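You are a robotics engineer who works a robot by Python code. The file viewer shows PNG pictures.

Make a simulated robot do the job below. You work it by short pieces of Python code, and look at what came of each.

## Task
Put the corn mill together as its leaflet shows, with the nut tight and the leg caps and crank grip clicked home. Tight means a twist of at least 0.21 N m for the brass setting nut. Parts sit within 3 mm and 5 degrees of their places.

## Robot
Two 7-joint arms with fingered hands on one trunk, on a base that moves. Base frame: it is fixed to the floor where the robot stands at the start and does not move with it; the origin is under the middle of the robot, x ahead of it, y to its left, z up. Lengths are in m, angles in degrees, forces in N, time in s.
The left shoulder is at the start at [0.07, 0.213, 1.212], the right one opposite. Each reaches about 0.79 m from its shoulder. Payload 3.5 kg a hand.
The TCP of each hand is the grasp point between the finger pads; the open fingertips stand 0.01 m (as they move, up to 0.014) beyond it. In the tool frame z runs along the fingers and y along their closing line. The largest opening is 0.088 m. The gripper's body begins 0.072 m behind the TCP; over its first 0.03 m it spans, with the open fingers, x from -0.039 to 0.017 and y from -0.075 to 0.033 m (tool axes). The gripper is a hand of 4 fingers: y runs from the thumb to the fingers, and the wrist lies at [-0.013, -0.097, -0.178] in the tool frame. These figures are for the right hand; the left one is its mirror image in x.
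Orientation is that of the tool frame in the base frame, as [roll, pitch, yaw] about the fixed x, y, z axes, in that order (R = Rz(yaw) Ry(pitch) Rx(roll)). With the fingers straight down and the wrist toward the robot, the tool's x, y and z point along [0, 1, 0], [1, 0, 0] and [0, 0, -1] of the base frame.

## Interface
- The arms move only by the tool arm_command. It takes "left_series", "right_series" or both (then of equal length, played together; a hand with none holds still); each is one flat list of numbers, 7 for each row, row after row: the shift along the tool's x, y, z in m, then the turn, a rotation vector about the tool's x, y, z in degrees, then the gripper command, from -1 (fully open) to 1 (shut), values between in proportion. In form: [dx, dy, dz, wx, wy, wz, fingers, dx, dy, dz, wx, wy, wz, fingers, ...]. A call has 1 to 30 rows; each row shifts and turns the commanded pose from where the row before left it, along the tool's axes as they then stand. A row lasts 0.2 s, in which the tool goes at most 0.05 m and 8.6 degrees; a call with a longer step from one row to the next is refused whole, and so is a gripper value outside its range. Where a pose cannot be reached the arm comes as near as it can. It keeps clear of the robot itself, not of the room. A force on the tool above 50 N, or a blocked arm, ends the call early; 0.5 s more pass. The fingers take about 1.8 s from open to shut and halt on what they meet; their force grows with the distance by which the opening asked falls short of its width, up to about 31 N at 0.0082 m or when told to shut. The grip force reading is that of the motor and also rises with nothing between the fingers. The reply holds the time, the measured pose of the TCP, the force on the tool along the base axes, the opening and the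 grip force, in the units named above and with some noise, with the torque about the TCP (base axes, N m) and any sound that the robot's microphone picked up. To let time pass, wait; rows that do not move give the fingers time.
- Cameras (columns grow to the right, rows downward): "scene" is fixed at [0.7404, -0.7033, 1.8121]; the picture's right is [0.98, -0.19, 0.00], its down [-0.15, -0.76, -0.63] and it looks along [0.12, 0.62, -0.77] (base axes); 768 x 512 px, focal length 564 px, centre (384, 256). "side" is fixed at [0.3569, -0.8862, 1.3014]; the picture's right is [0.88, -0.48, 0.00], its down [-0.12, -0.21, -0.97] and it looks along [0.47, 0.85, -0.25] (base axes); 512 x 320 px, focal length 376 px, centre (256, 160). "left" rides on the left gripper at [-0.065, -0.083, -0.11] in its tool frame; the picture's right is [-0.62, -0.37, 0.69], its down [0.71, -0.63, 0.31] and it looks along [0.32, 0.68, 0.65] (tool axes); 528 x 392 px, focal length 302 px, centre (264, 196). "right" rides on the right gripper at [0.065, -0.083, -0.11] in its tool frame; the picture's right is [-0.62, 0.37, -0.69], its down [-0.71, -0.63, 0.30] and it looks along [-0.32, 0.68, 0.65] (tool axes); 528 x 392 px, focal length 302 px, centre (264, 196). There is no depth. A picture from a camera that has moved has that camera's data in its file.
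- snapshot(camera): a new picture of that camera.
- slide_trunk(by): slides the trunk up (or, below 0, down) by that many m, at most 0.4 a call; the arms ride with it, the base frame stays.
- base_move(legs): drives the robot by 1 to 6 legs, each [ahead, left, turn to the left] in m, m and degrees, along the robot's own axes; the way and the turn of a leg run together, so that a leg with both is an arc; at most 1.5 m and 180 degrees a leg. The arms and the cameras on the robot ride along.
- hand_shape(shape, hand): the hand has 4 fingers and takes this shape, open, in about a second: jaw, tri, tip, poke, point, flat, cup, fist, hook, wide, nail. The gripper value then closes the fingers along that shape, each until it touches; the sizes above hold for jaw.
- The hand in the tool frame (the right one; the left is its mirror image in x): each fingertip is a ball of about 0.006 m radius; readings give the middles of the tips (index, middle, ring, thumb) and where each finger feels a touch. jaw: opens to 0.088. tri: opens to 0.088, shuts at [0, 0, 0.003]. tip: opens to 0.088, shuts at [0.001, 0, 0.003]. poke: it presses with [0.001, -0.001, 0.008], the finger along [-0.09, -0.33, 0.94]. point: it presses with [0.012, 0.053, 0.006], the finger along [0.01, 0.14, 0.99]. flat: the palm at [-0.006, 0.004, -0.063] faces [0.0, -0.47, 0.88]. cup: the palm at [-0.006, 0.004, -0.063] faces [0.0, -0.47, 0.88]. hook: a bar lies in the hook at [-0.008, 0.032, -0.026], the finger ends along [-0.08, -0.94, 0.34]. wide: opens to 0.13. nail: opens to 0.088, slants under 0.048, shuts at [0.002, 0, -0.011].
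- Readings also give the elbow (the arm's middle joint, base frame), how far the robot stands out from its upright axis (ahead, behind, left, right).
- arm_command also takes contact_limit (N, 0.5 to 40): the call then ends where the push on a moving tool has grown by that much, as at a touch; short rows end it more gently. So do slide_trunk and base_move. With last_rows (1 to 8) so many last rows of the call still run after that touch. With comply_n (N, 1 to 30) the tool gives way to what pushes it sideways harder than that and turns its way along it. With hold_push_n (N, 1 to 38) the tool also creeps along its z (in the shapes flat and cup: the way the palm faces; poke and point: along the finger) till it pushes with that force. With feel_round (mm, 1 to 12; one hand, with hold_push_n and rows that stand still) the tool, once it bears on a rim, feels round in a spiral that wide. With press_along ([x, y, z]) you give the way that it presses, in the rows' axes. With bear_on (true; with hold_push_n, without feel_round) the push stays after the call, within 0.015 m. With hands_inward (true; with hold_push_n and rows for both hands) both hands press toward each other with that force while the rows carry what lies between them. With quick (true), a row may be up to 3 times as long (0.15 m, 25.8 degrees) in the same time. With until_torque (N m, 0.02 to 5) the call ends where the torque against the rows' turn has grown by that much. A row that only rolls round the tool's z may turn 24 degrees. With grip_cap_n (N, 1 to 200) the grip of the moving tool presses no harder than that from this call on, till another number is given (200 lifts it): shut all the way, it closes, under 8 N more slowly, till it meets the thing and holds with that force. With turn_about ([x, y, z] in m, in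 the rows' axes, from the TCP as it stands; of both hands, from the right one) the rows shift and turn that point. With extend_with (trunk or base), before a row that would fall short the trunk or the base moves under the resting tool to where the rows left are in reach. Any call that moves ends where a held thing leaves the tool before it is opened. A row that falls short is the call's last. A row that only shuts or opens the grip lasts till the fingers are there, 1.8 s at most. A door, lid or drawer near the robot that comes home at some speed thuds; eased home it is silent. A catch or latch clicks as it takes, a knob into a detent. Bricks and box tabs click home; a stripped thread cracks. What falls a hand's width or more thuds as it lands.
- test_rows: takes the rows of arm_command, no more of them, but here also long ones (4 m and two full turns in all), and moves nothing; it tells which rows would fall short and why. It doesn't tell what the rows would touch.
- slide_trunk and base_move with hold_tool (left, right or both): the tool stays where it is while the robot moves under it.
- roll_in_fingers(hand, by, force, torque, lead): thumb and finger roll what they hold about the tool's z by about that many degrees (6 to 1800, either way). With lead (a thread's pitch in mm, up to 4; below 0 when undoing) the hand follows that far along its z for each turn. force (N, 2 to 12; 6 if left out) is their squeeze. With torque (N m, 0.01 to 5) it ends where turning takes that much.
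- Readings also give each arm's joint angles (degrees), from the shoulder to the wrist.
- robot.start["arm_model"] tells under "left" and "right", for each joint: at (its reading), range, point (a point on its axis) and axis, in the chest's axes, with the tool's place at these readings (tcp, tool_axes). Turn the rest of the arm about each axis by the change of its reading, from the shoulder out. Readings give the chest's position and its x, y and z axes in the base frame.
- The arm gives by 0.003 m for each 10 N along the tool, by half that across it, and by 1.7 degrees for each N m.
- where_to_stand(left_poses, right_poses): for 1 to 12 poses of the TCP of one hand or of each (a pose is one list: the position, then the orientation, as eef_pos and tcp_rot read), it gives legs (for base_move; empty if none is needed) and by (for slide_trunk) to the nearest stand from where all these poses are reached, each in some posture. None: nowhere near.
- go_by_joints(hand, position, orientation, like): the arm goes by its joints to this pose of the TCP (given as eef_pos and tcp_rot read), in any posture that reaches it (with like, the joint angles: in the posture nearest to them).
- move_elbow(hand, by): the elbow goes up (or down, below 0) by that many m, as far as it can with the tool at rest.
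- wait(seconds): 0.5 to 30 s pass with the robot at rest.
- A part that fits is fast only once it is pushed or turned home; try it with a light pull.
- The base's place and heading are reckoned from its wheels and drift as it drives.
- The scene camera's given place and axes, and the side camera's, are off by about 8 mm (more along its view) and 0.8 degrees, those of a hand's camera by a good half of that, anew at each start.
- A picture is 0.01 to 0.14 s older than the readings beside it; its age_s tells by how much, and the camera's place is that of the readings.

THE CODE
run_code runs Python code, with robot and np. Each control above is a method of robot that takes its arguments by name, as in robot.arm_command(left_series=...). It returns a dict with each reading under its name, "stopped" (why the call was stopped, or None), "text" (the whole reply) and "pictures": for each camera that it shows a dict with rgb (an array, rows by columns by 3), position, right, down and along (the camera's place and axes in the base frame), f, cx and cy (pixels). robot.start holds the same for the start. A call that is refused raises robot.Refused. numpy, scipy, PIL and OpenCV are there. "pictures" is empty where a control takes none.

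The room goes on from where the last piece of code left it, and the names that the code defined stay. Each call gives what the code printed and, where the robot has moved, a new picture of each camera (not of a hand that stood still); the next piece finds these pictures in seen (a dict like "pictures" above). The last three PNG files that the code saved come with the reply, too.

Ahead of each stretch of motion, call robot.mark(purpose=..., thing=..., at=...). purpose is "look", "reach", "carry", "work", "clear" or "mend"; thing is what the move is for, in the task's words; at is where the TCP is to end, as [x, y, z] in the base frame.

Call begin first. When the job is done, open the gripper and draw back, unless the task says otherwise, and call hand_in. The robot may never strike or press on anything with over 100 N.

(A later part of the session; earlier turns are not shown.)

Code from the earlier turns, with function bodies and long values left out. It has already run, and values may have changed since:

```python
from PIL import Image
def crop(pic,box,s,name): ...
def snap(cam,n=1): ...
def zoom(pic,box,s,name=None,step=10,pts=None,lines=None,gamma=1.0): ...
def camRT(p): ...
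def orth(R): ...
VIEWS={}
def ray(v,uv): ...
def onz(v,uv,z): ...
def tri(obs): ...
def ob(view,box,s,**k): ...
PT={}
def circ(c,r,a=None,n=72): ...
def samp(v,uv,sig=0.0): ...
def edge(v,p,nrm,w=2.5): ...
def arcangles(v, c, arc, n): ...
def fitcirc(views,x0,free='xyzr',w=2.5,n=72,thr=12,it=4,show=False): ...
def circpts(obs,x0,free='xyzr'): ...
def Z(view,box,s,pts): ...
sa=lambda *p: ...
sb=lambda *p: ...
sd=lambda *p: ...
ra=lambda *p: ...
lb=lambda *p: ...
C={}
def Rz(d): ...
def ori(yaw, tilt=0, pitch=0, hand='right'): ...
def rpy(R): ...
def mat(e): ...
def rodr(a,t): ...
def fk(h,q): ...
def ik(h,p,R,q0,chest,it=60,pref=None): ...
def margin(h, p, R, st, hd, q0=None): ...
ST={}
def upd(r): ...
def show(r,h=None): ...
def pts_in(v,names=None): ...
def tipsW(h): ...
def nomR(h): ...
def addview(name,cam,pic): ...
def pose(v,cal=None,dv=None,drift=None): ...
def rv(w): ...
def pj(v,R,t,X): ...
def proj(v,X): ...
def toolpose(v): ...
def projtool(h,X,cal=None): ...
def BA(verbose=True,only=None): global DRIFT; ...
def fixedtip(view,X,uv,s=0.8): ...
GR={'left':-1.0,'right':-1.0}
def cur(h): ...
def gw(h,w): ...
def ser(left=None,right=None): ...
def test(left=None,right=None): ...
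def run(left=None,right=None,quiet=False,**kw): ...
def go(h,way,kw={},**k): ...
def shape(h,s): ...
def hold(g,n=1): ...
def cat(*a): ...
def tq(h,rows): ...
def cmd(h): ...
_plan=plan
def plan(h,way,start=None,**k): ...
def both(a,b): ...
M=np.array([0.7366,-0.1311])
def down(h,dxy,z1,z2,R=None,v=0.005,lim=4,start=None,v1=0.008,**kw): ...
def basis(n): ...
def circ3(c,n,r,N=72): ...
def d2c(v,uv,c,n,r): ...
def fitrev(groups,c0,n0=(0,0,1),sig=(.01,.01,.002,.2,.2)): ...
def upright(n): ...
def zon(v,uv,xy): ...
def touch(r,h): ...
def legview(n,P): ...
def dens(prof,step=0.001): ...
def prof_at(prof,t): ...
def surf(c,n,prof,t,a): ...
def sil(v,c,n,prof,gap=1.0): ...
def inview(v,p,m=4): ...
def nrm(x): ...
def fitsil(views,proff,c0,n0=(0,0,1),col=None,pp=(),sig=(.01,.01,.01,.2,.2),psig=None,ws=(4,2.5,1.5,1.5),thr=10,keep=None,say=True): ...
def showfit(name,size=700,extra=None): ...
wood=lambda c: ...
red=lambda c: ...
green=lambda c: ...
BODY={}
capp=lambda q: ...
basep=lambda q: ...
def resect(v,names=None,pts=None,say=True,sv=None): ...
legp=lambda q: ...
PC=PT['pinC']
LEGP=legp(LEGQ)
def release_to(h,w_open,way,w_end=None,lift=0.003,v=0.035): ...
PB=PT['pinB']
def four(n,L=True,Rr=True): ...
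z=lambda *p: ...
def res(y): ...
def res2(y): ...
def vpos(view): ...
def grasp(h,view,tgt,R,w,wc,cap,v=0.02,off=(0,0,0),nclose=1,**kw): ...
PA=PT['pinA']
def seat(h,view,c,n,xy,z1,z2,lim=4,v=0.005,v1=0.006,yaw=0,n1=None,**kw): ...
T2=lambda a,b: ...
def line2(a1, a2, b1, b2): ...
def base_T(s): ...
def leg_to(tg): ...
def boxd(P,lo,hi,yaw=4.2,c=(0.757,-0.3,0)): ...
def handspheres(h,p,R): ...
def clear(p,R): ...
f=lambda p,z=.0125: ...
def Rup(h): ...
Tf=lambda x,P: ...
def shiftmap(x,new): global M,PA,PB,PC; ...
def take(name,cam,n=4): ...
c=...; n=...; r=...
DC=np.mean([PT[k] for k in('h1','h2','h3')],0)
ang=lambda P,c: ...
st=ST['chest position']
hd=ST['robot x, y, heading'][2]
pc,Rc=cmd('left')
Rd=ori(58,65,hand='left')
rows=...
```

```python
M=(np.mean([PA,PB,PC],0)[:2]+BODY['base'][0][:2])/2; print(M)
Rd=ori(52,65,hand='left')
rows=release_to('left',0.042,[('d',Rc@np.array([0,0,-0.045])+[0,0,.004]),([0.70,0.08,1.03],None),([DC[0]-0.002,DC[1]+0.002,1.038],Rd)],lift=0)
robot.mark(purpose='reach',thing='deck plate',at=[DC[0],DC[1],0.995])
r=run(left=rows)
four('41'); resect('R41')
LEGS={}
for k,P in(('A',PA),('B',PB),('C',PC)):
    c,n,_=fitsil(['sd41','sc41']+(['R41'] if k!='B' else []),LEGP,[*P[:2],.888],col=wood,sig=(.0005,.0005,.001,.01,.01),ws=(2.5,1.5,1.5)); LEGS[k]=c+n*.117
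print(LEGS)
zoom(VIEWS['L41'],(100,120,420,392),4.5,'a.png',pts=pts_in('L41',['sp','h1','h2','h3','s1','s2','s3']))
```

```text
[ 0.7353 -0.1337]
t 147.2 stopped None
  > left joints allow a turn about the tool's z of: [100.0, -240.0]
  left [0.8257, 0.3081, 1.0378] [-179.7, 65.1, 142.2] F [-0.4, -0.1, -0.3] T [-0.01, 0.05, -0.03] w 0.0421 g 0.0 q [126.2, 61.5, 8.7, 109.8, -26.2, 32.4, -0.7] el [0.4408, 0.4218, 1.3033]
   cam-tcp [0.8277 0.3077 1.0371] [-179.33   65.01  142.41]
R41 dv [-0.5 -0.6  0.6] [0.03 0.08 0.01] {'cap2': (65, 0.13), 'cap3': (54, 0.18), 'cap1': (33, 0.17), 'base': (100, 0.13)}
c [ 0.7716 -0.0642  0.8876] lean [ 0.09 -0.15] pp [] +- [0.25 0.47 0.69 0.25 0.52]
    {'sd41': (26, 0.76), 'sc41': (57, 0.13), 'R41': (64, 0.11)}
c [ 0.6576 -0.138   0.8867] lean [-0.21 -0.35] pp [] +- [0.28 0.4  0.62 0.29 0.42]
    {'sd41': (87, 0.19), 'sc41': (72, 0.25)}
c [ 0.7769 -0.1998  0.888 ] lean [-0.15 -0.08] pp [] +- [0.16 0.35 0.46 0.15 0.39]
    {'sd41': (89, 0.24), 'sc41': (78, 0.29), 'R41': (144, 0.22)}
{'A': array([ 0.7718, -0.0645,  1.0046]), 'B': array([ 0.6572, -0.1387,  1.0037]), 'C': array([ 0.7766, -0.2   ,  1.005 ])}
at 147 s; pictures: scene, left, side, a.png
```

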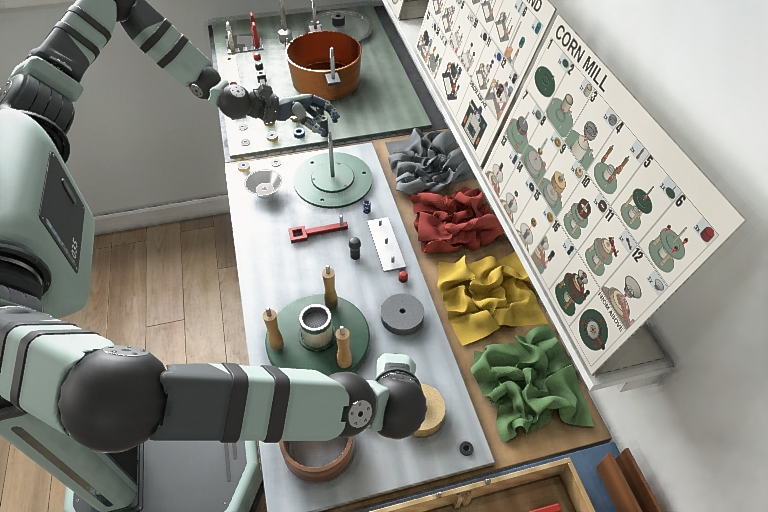

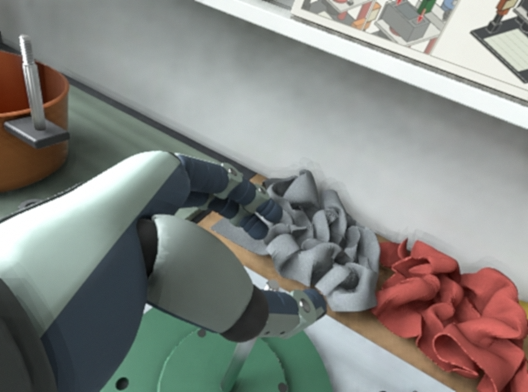

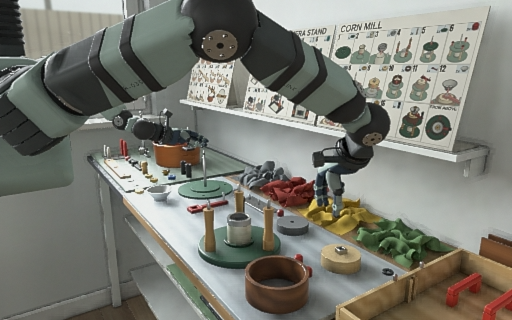

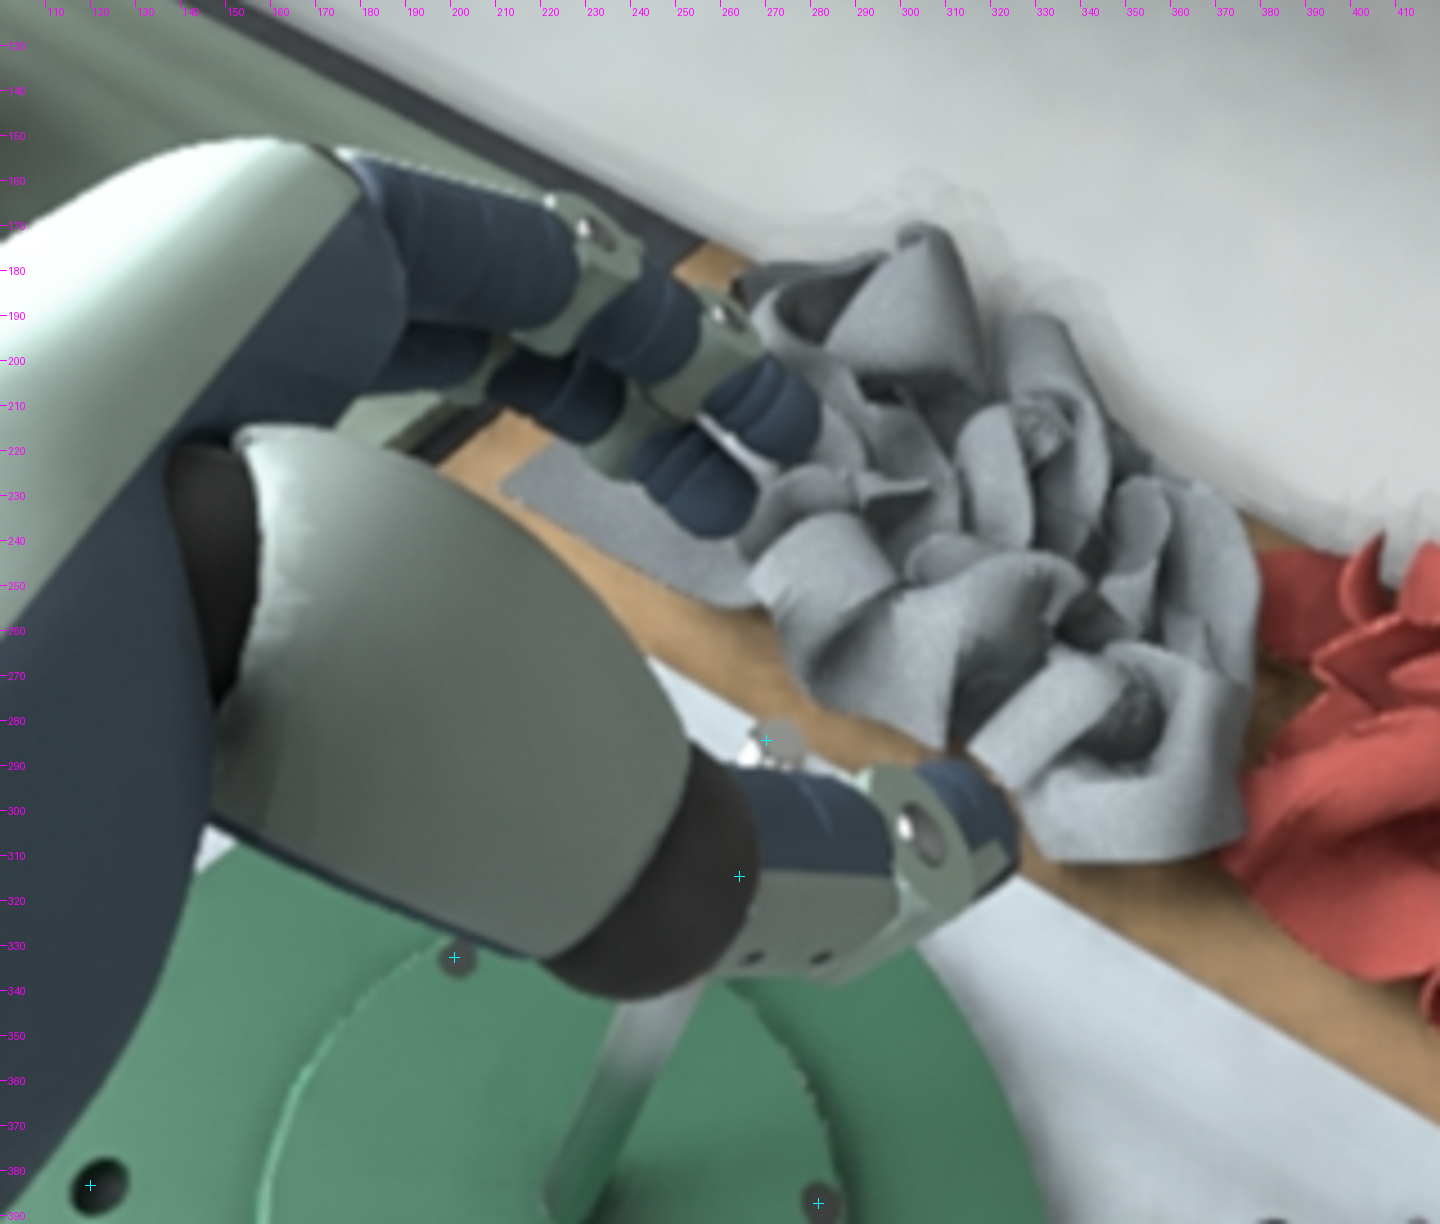

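```python
b=lambda p:(100+p[0]/4.5,120+p[1]/4.5)
resect('L41',names=['cap1'],pts=[(PT['h1'],b((99,1186))),(PT['s2'],b((458,959))),(PT['s1'],b((823,1203))),(PT['sp'],b((778,742)))],sv=np.r_[[.0015]*3,[np.radians(.1)]*3])
print(vpos('L41'),cmd('left')[0])
tgt=[DC[0],DC[1],0.992]
r=grasp('left','L41',tgt,Rd,0.03,0.0,16,v=0.016,off=(0,-0.001,0.0028))
take('L42','left')
zoom(VIEWS['L42'],(100,120,420,392),4.5,'a.png',pts=pts_in('L42',['sp','h1','h2','h3','s1','s2','s3']))
```

```text
L41 dv [-1.1  1.2  0.2] [-0.04 -0.07 -0.03] {}
[0.8266 0.3088 1.0373] [0.8257 0.3088 1.0382]
t 150.3 stopped None
  > left joints allow a turn about the tool's z of: [90.0, -260.0]
  left [0.8257, 0.311, 0.9924] [-179.7, 65.1, 142.2] F [-0.1, 0.5, 0.5] T [-0.04, 0.0, 0.03] w 0.0043 g 10.5 q [113.0, 58.2, 11.6, 103.9, -35.7, 33.2, -2.1] el [0.4681, 0.4128, 1.2778]
   cam-tcp [0.8256 0.311  0.9925] [-179.17   65.11  142.53]
[[-0.0073, 0.0052, 0.0032], [0.0073, 0.005, 0.0032], [0.0212, -0.0056, -0.0474], [0.0005, -0.0118, 0.0026]] ['left_touch: [[-0.0074, 0.0006, 0.0038], [0.0065, 0.0012, 0.0045], -, [-0.0002, -0.0082, 0.0046]]']
at 150 s; pictures: scene, left, side, a.png
```

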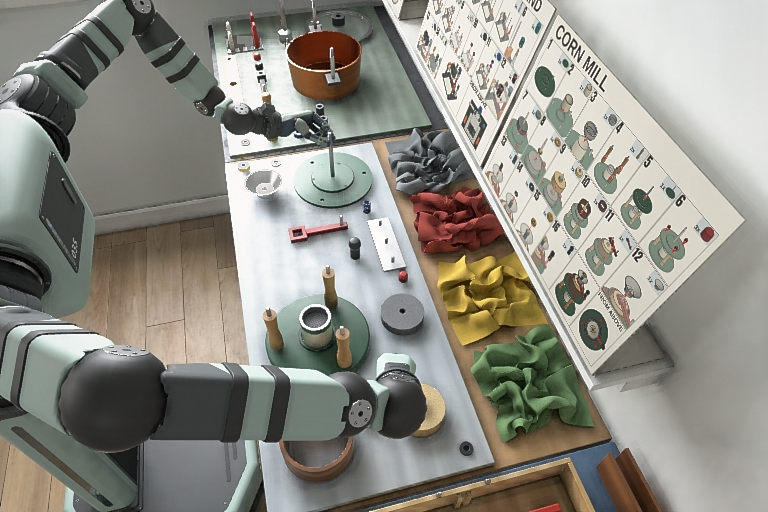

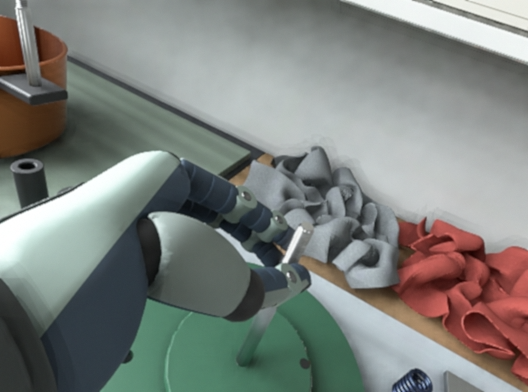

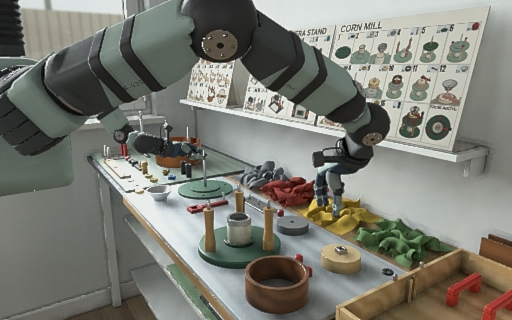

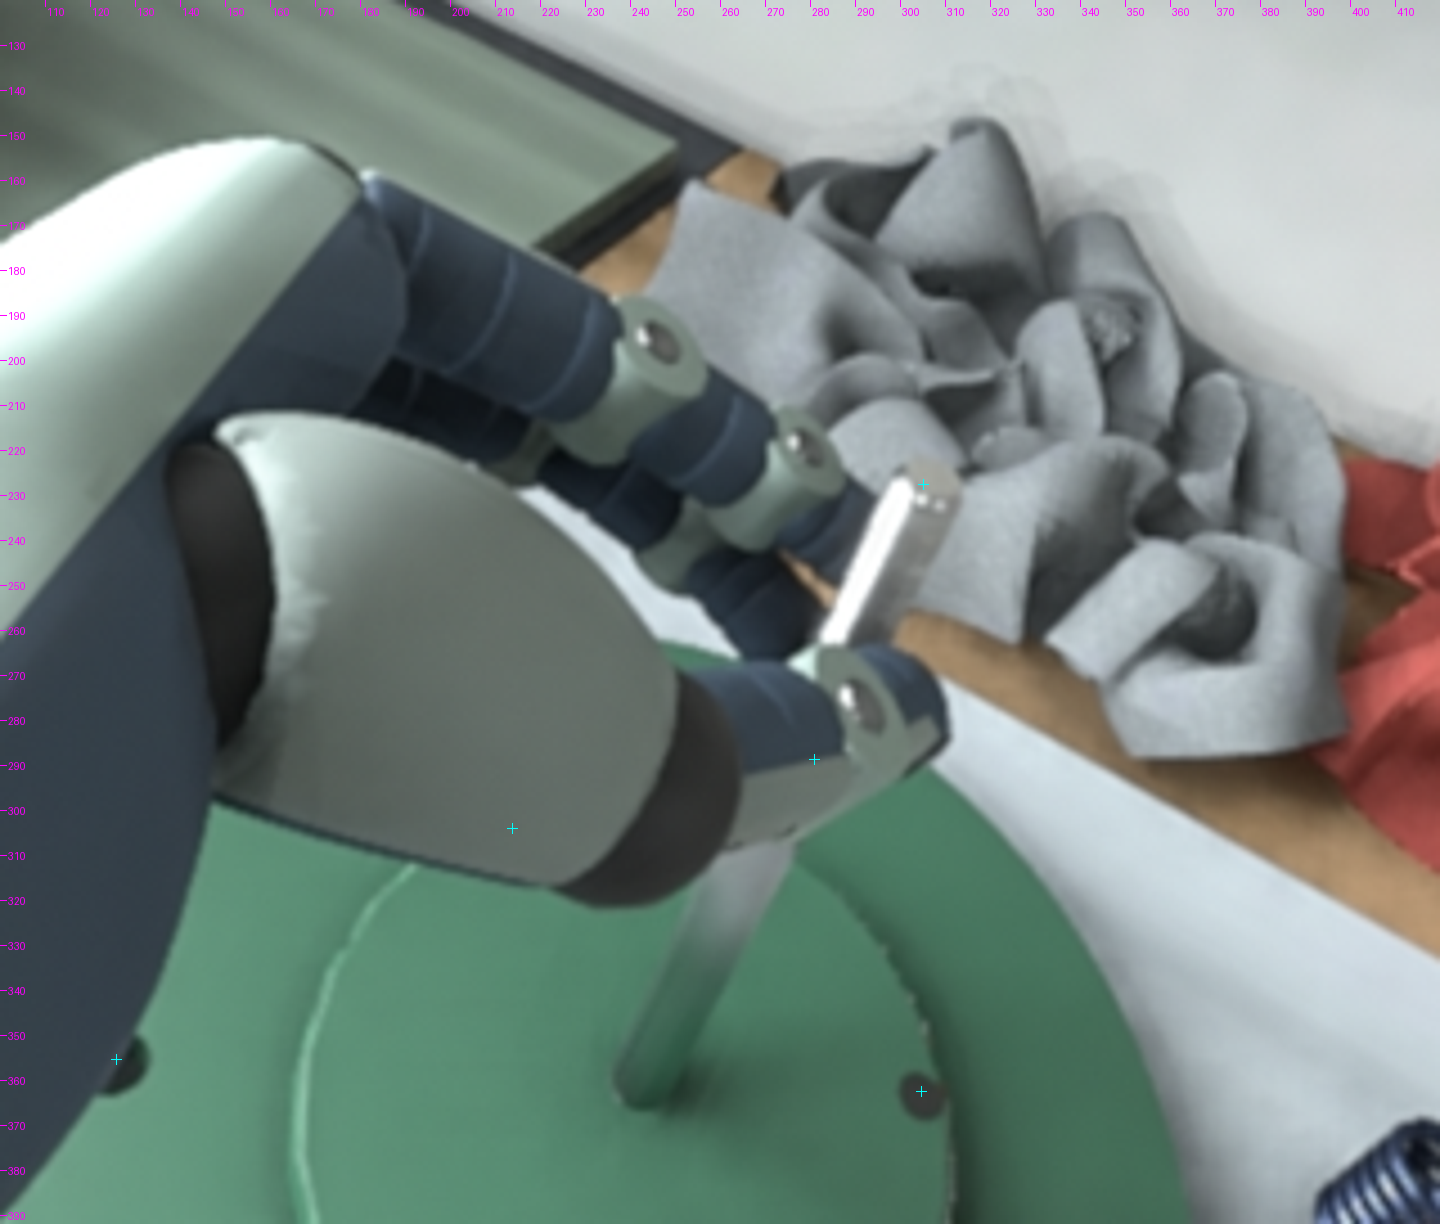

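```python
resect('L42',names=['cap1'],pts=[(PT['s1'],b((922,1096))),(PT['sp'],b((932,483))),(np.r_[DC[:2],PT['s1'][2]],b((645,1078)))],sv=np.r_[[.0015]*3,[np.radians(.1)]*3])
p=vpos('L42'); pc,Rc=cmd('left'); R=toolpose('L42')[1]; print(p,pc,R.T@(np.r_[DC[:2],p[2]]-p))
Rd=ori(52,80,hand='left'); t=np.r_[DC[:2],0.992]-Rd@np.array([0,-0.0025,0.0022])-np.r_[(p-pc)[:2],0]; print(t-pc)
GR['left']=gw('left',0.018)
rows=cat(hold(GR['left']),_plan('left',[(t,Rd)],start=(pc,Rc)),hold(1.0))
r=run(left=rows,grip_cap_n=18); touch(r,'left')
take('L43','left')
zoom(VIEWS['L43'],(100,120,420,392),4.5,'a.png',pts=pts_in('L43',['sp','h1','h2','h3','s1','s2','s3']))
```

```text
L42 dv [ 1.   0.9 -1.7] [ 0.01 -0.1  -0.05] {}
[0.8266 0.3119 0.9909] [0.8253 0.3084 0.9931] [-0.0017 -0.0034  0.0037]
[ 0.001  -0.0019 -0.0007]
t 153.9 stopped None
  > left joints allow a turn about the tool's z of: [70.0, -210.0]
  left [0.8262, 0.3057, 0.9935] [178.9, 79.9, 140.7] F [1.9, -2.1, 1.7] T [0.02, -0.02, -0.01] w 0.0043 g 15.5 q [94.7, 55.9, 18.0, 95.2, -60.4, 32.3, -4.0] el [0.4831, 0.4045, 1.2287]
   cam-tcp [0.8269 0.3051 0.992 ] [178.68  80.03 140.4 ]
[[-0.0064, 0.0057, 0.0029], [0.0096, 0.0092, 0.0032], [0.0211, -0.0062, -0.0479], [0.0002, -0.0081, 0.0016]] ['left_touch: [[-0.0053, 0.0043, 0.0007], [0.0088, 0.0053, 0.0019], -, [0.0007, -0.0043, 0.0021]]']
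at 154 s; pictures: scene, left, side, a.png
```

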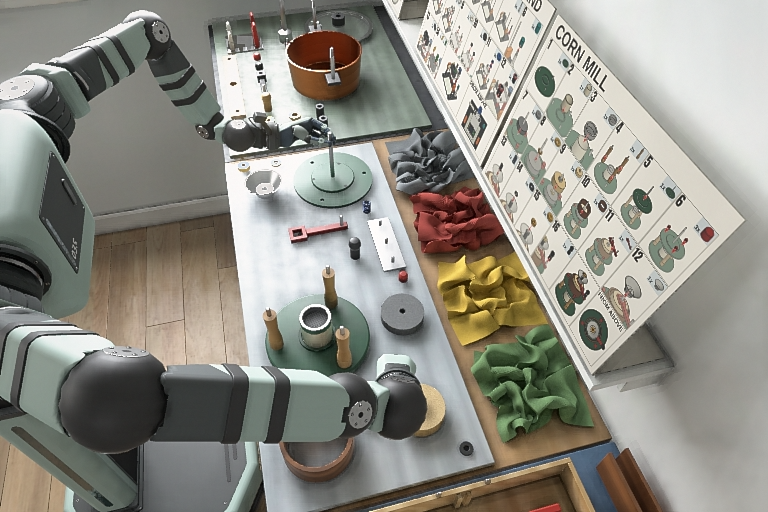

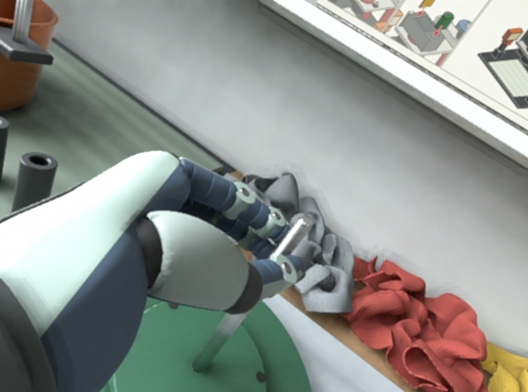

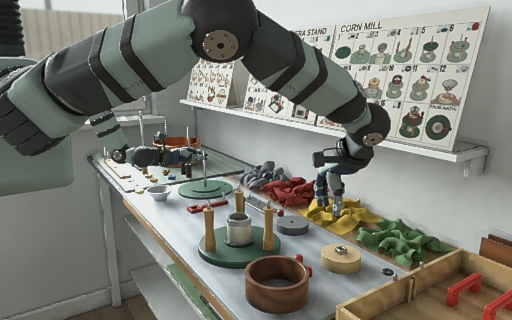

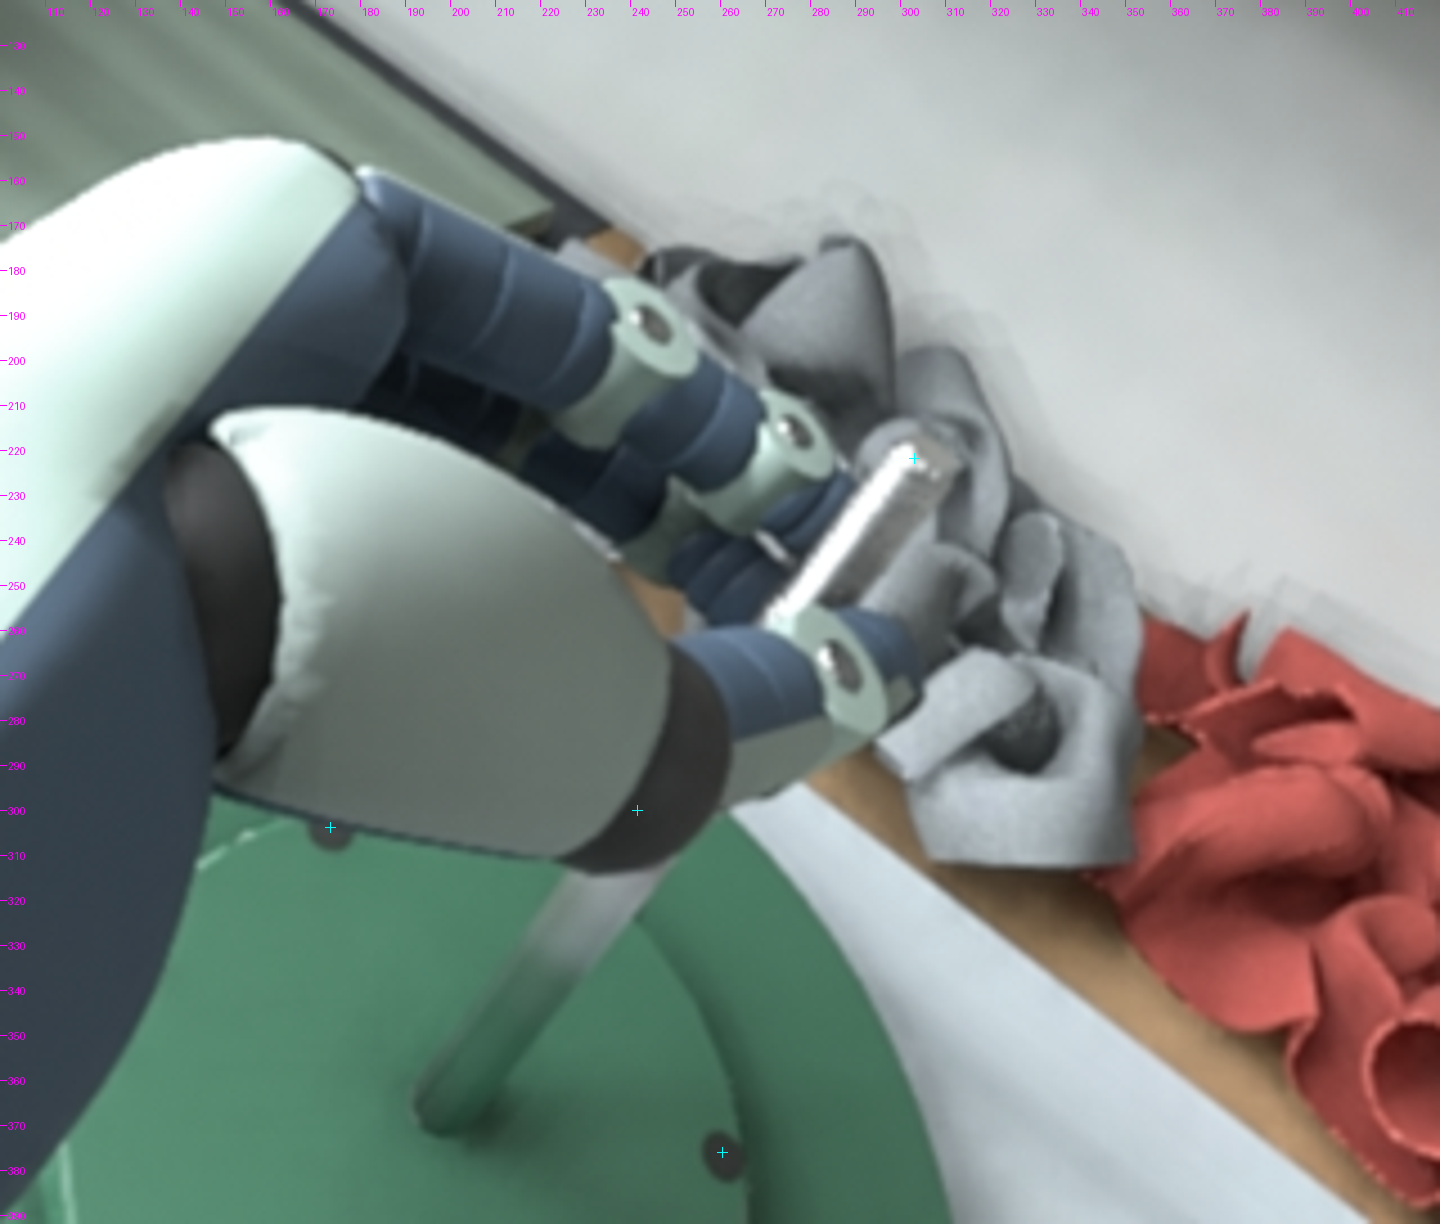

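```python
four('44')
Image.fromarray(VIEWS['sc44']['rgb']).resize((1536,1024),Image.BICUBIC).save('a.png')
im=Image.new('RGB',(1056,392)); im.paste(Image.fromarray(VIEWS['L44']['rgb']),(0,0)); im.paste(Image.fromarray(VIEWS['R44']['rgb']),(528,0)); im.resize((1584,588),Image.BICUBIC).save('b.png')
Image.fromarray(VIEWS['sd44']['rgb']).resize((1280,800),Image.BICUBIC).save('c.png')
print(BODY.keys(), C, M, LEGS, DC)
print(cmd('left')[0],rpy(cmd('left')[1]),toolpose('L44')[0])
```

```text
dict_keys(['cap2', 'cap3', 'cap1', 'base']) {'cuptop': array([0.6539, 0.1516, 0.92  , 0.0289]), 'ringtop': array([ 0.7354, -0.1346,  0.8908,  0.0359]), 'basetop': array([ 0.7359, -0.1331,  0.8826,  0.0989]), 'bedtop': array([ 0.9067, -0.1115,  0.8883,  0.0424]), 'runtop': array([ 0.8938, -0.3137,  0.8939,  0.0437]), 'hooptop': array([ 0.7105, -0.3399,  0.9174,  0.0611]), 'hoopin': array([ 0.7101, -0.3395,  0.9165,  0.0532]), 'sievetop': array([ 0.9411, -0.2205,  0.8907,  0.0288]), 'hoptop': array([0.6602, 0.2916, 0.9048, 0.0418]), 'decktop': array([0.8264, 0.3079, 0.8753, 0.0963]), 'bosstop': array([0.8258, 0.3098, 0.8799, 0.0517]), 'cupin': array([0.653 , 0.1528, 0.92  , 0.0255]), 'cupbot': array([0.6539, 0.1516, 0.8742, 0.0305]), 'ringin': array([ 0.7348, -0.1346,  0.8908,  0.0303])} [ 0.7353 -0.1337] {'A': array([ 0.7718, -0.0645,  1.0046]), 'B': array([ 0.6572, -0.1387,  1.0037]), 'C': array([ 0.7766, -0.2   ,  1.005 ])} [0.8277 0.3067 0.879 ]
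[0.8265 0.3066 0.9925] [-179.9932   79.9915  142.0025] [0.8269 0.3051 0.992 ]
at 154 s; pictures: scene, side, a.png, b.png, c.png
```

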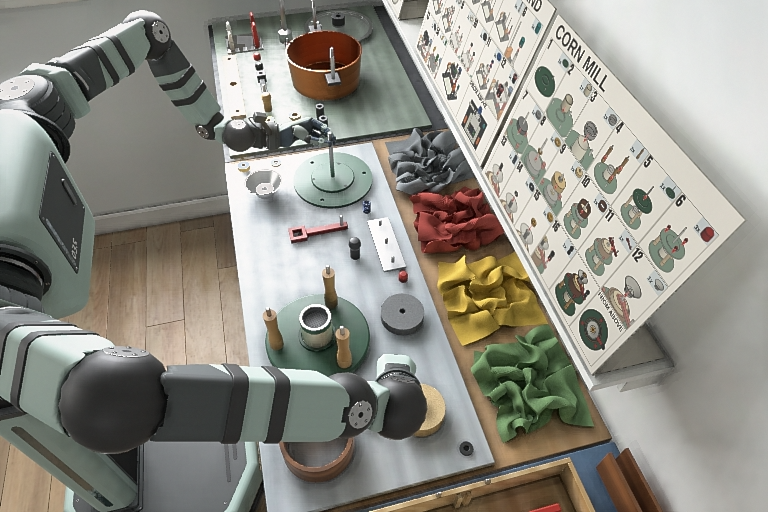

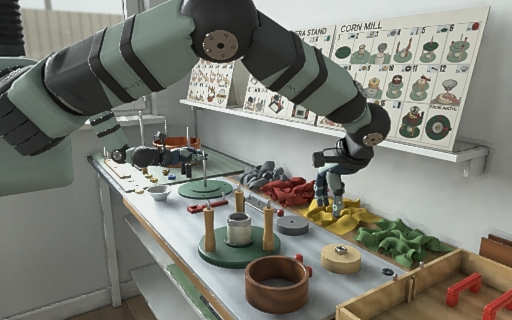

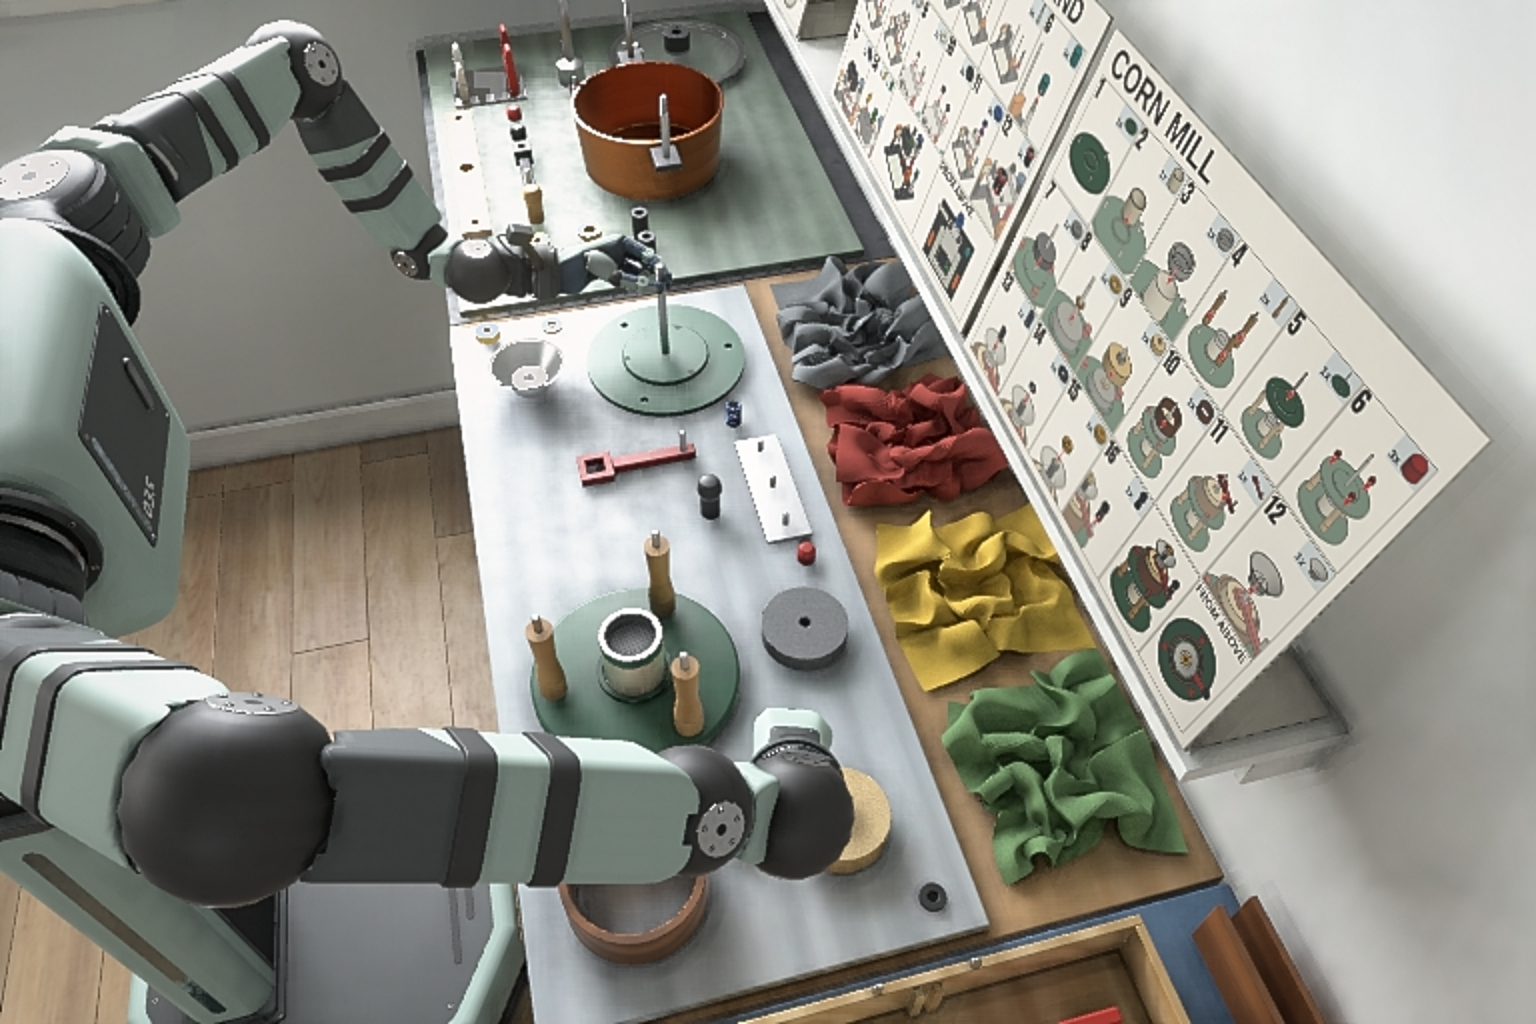

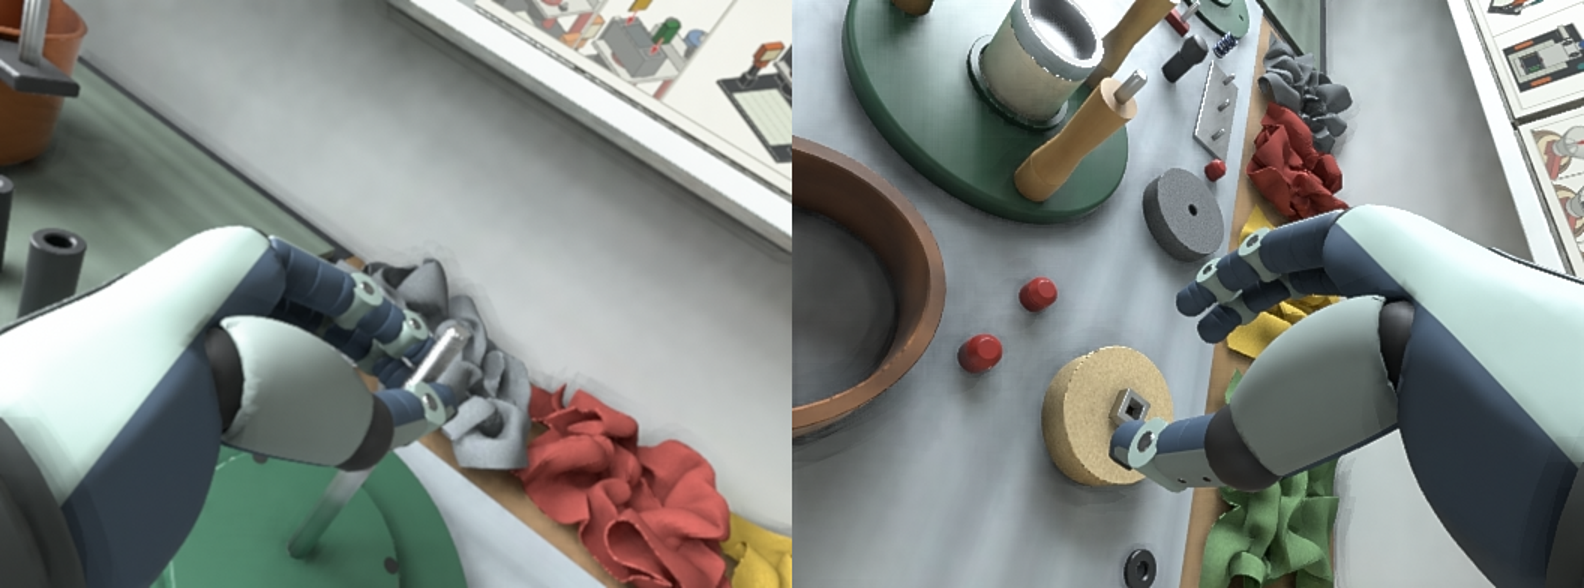

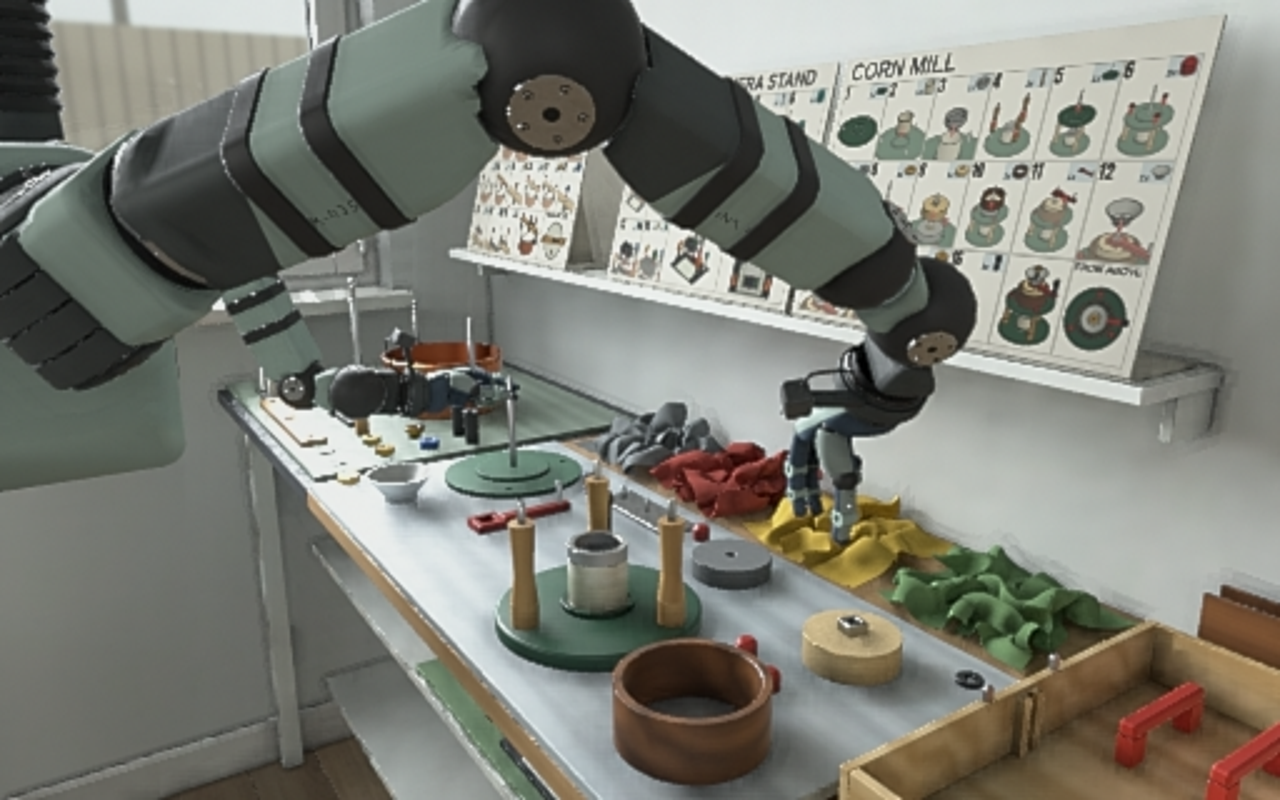

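```python
pc,Rc=cmd('left')
robot.mark(purpose='carry',thing='deck plate',at=(pc+[0,0,.014]).tolist())
rows=cat(_plan('left',[(pc+[0,-0.0005,.014],Rc)],start=(pc,Rc),v=0.004),hold(1.0,2))
r=run(left=rows); touch(r,'left'); print(r.get('left_mean force'))
four('45',Rr=False)
a=zoom(VIEWS['L44'],(120,150,380,392),3); b=zoom(VIEWS['L45'],(120,150,380,392),3)
im=Image.new('RGB',(a.width*2,a.height)); im.paste(a,(0,0)); im.paste(b,(a.width,0)); im.save('a.png')
a=zoom(VIEWS['sd44'],(150,130,250,210),7); b=zoom(VIEWS['sd45'],(150,130,250,210),7)
im=Image.new('RGB',(a.width*2,a.height)); im.paste(a,(0,0)); im.paste(b,(a.width,0)); im.save('b.png')
```

```text
t 155.7 stopped None
  > left joints allow a turn about the tool's z of: [70.0, -270.0]
  left [0.828, 0.3041, 1.0048] [179.5, 79.8, 141.2] F [0.6, -3.8, -1.7] T [-0.03, 0.01, 0.06] w 0.0024 g 17.7 q [98.6, 57.3, 16.9, 97.9, -58.2, 32.0, -4.4] el [0.4776, 0.4109, 1.2401]
   cam-tcp [0.8278 0.3044 1.0059] [179.44  79.74 141.08]
[[-0.0064, 0.0017, 0.0017], [0.0086, 0.0028, 0.0009], [0.021, -0.0036, -0.0554], [-0.0002, 0.0002, 0.0003]] ['left_touch: [[-0.0076, 0.0063, -0.0125], -, -, [0.0013, 0.0013, -0.0031]]']
[1.47, -3.22, -1.82]
at 156 s; pictures: scene, left, side, a.png, b.png
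```

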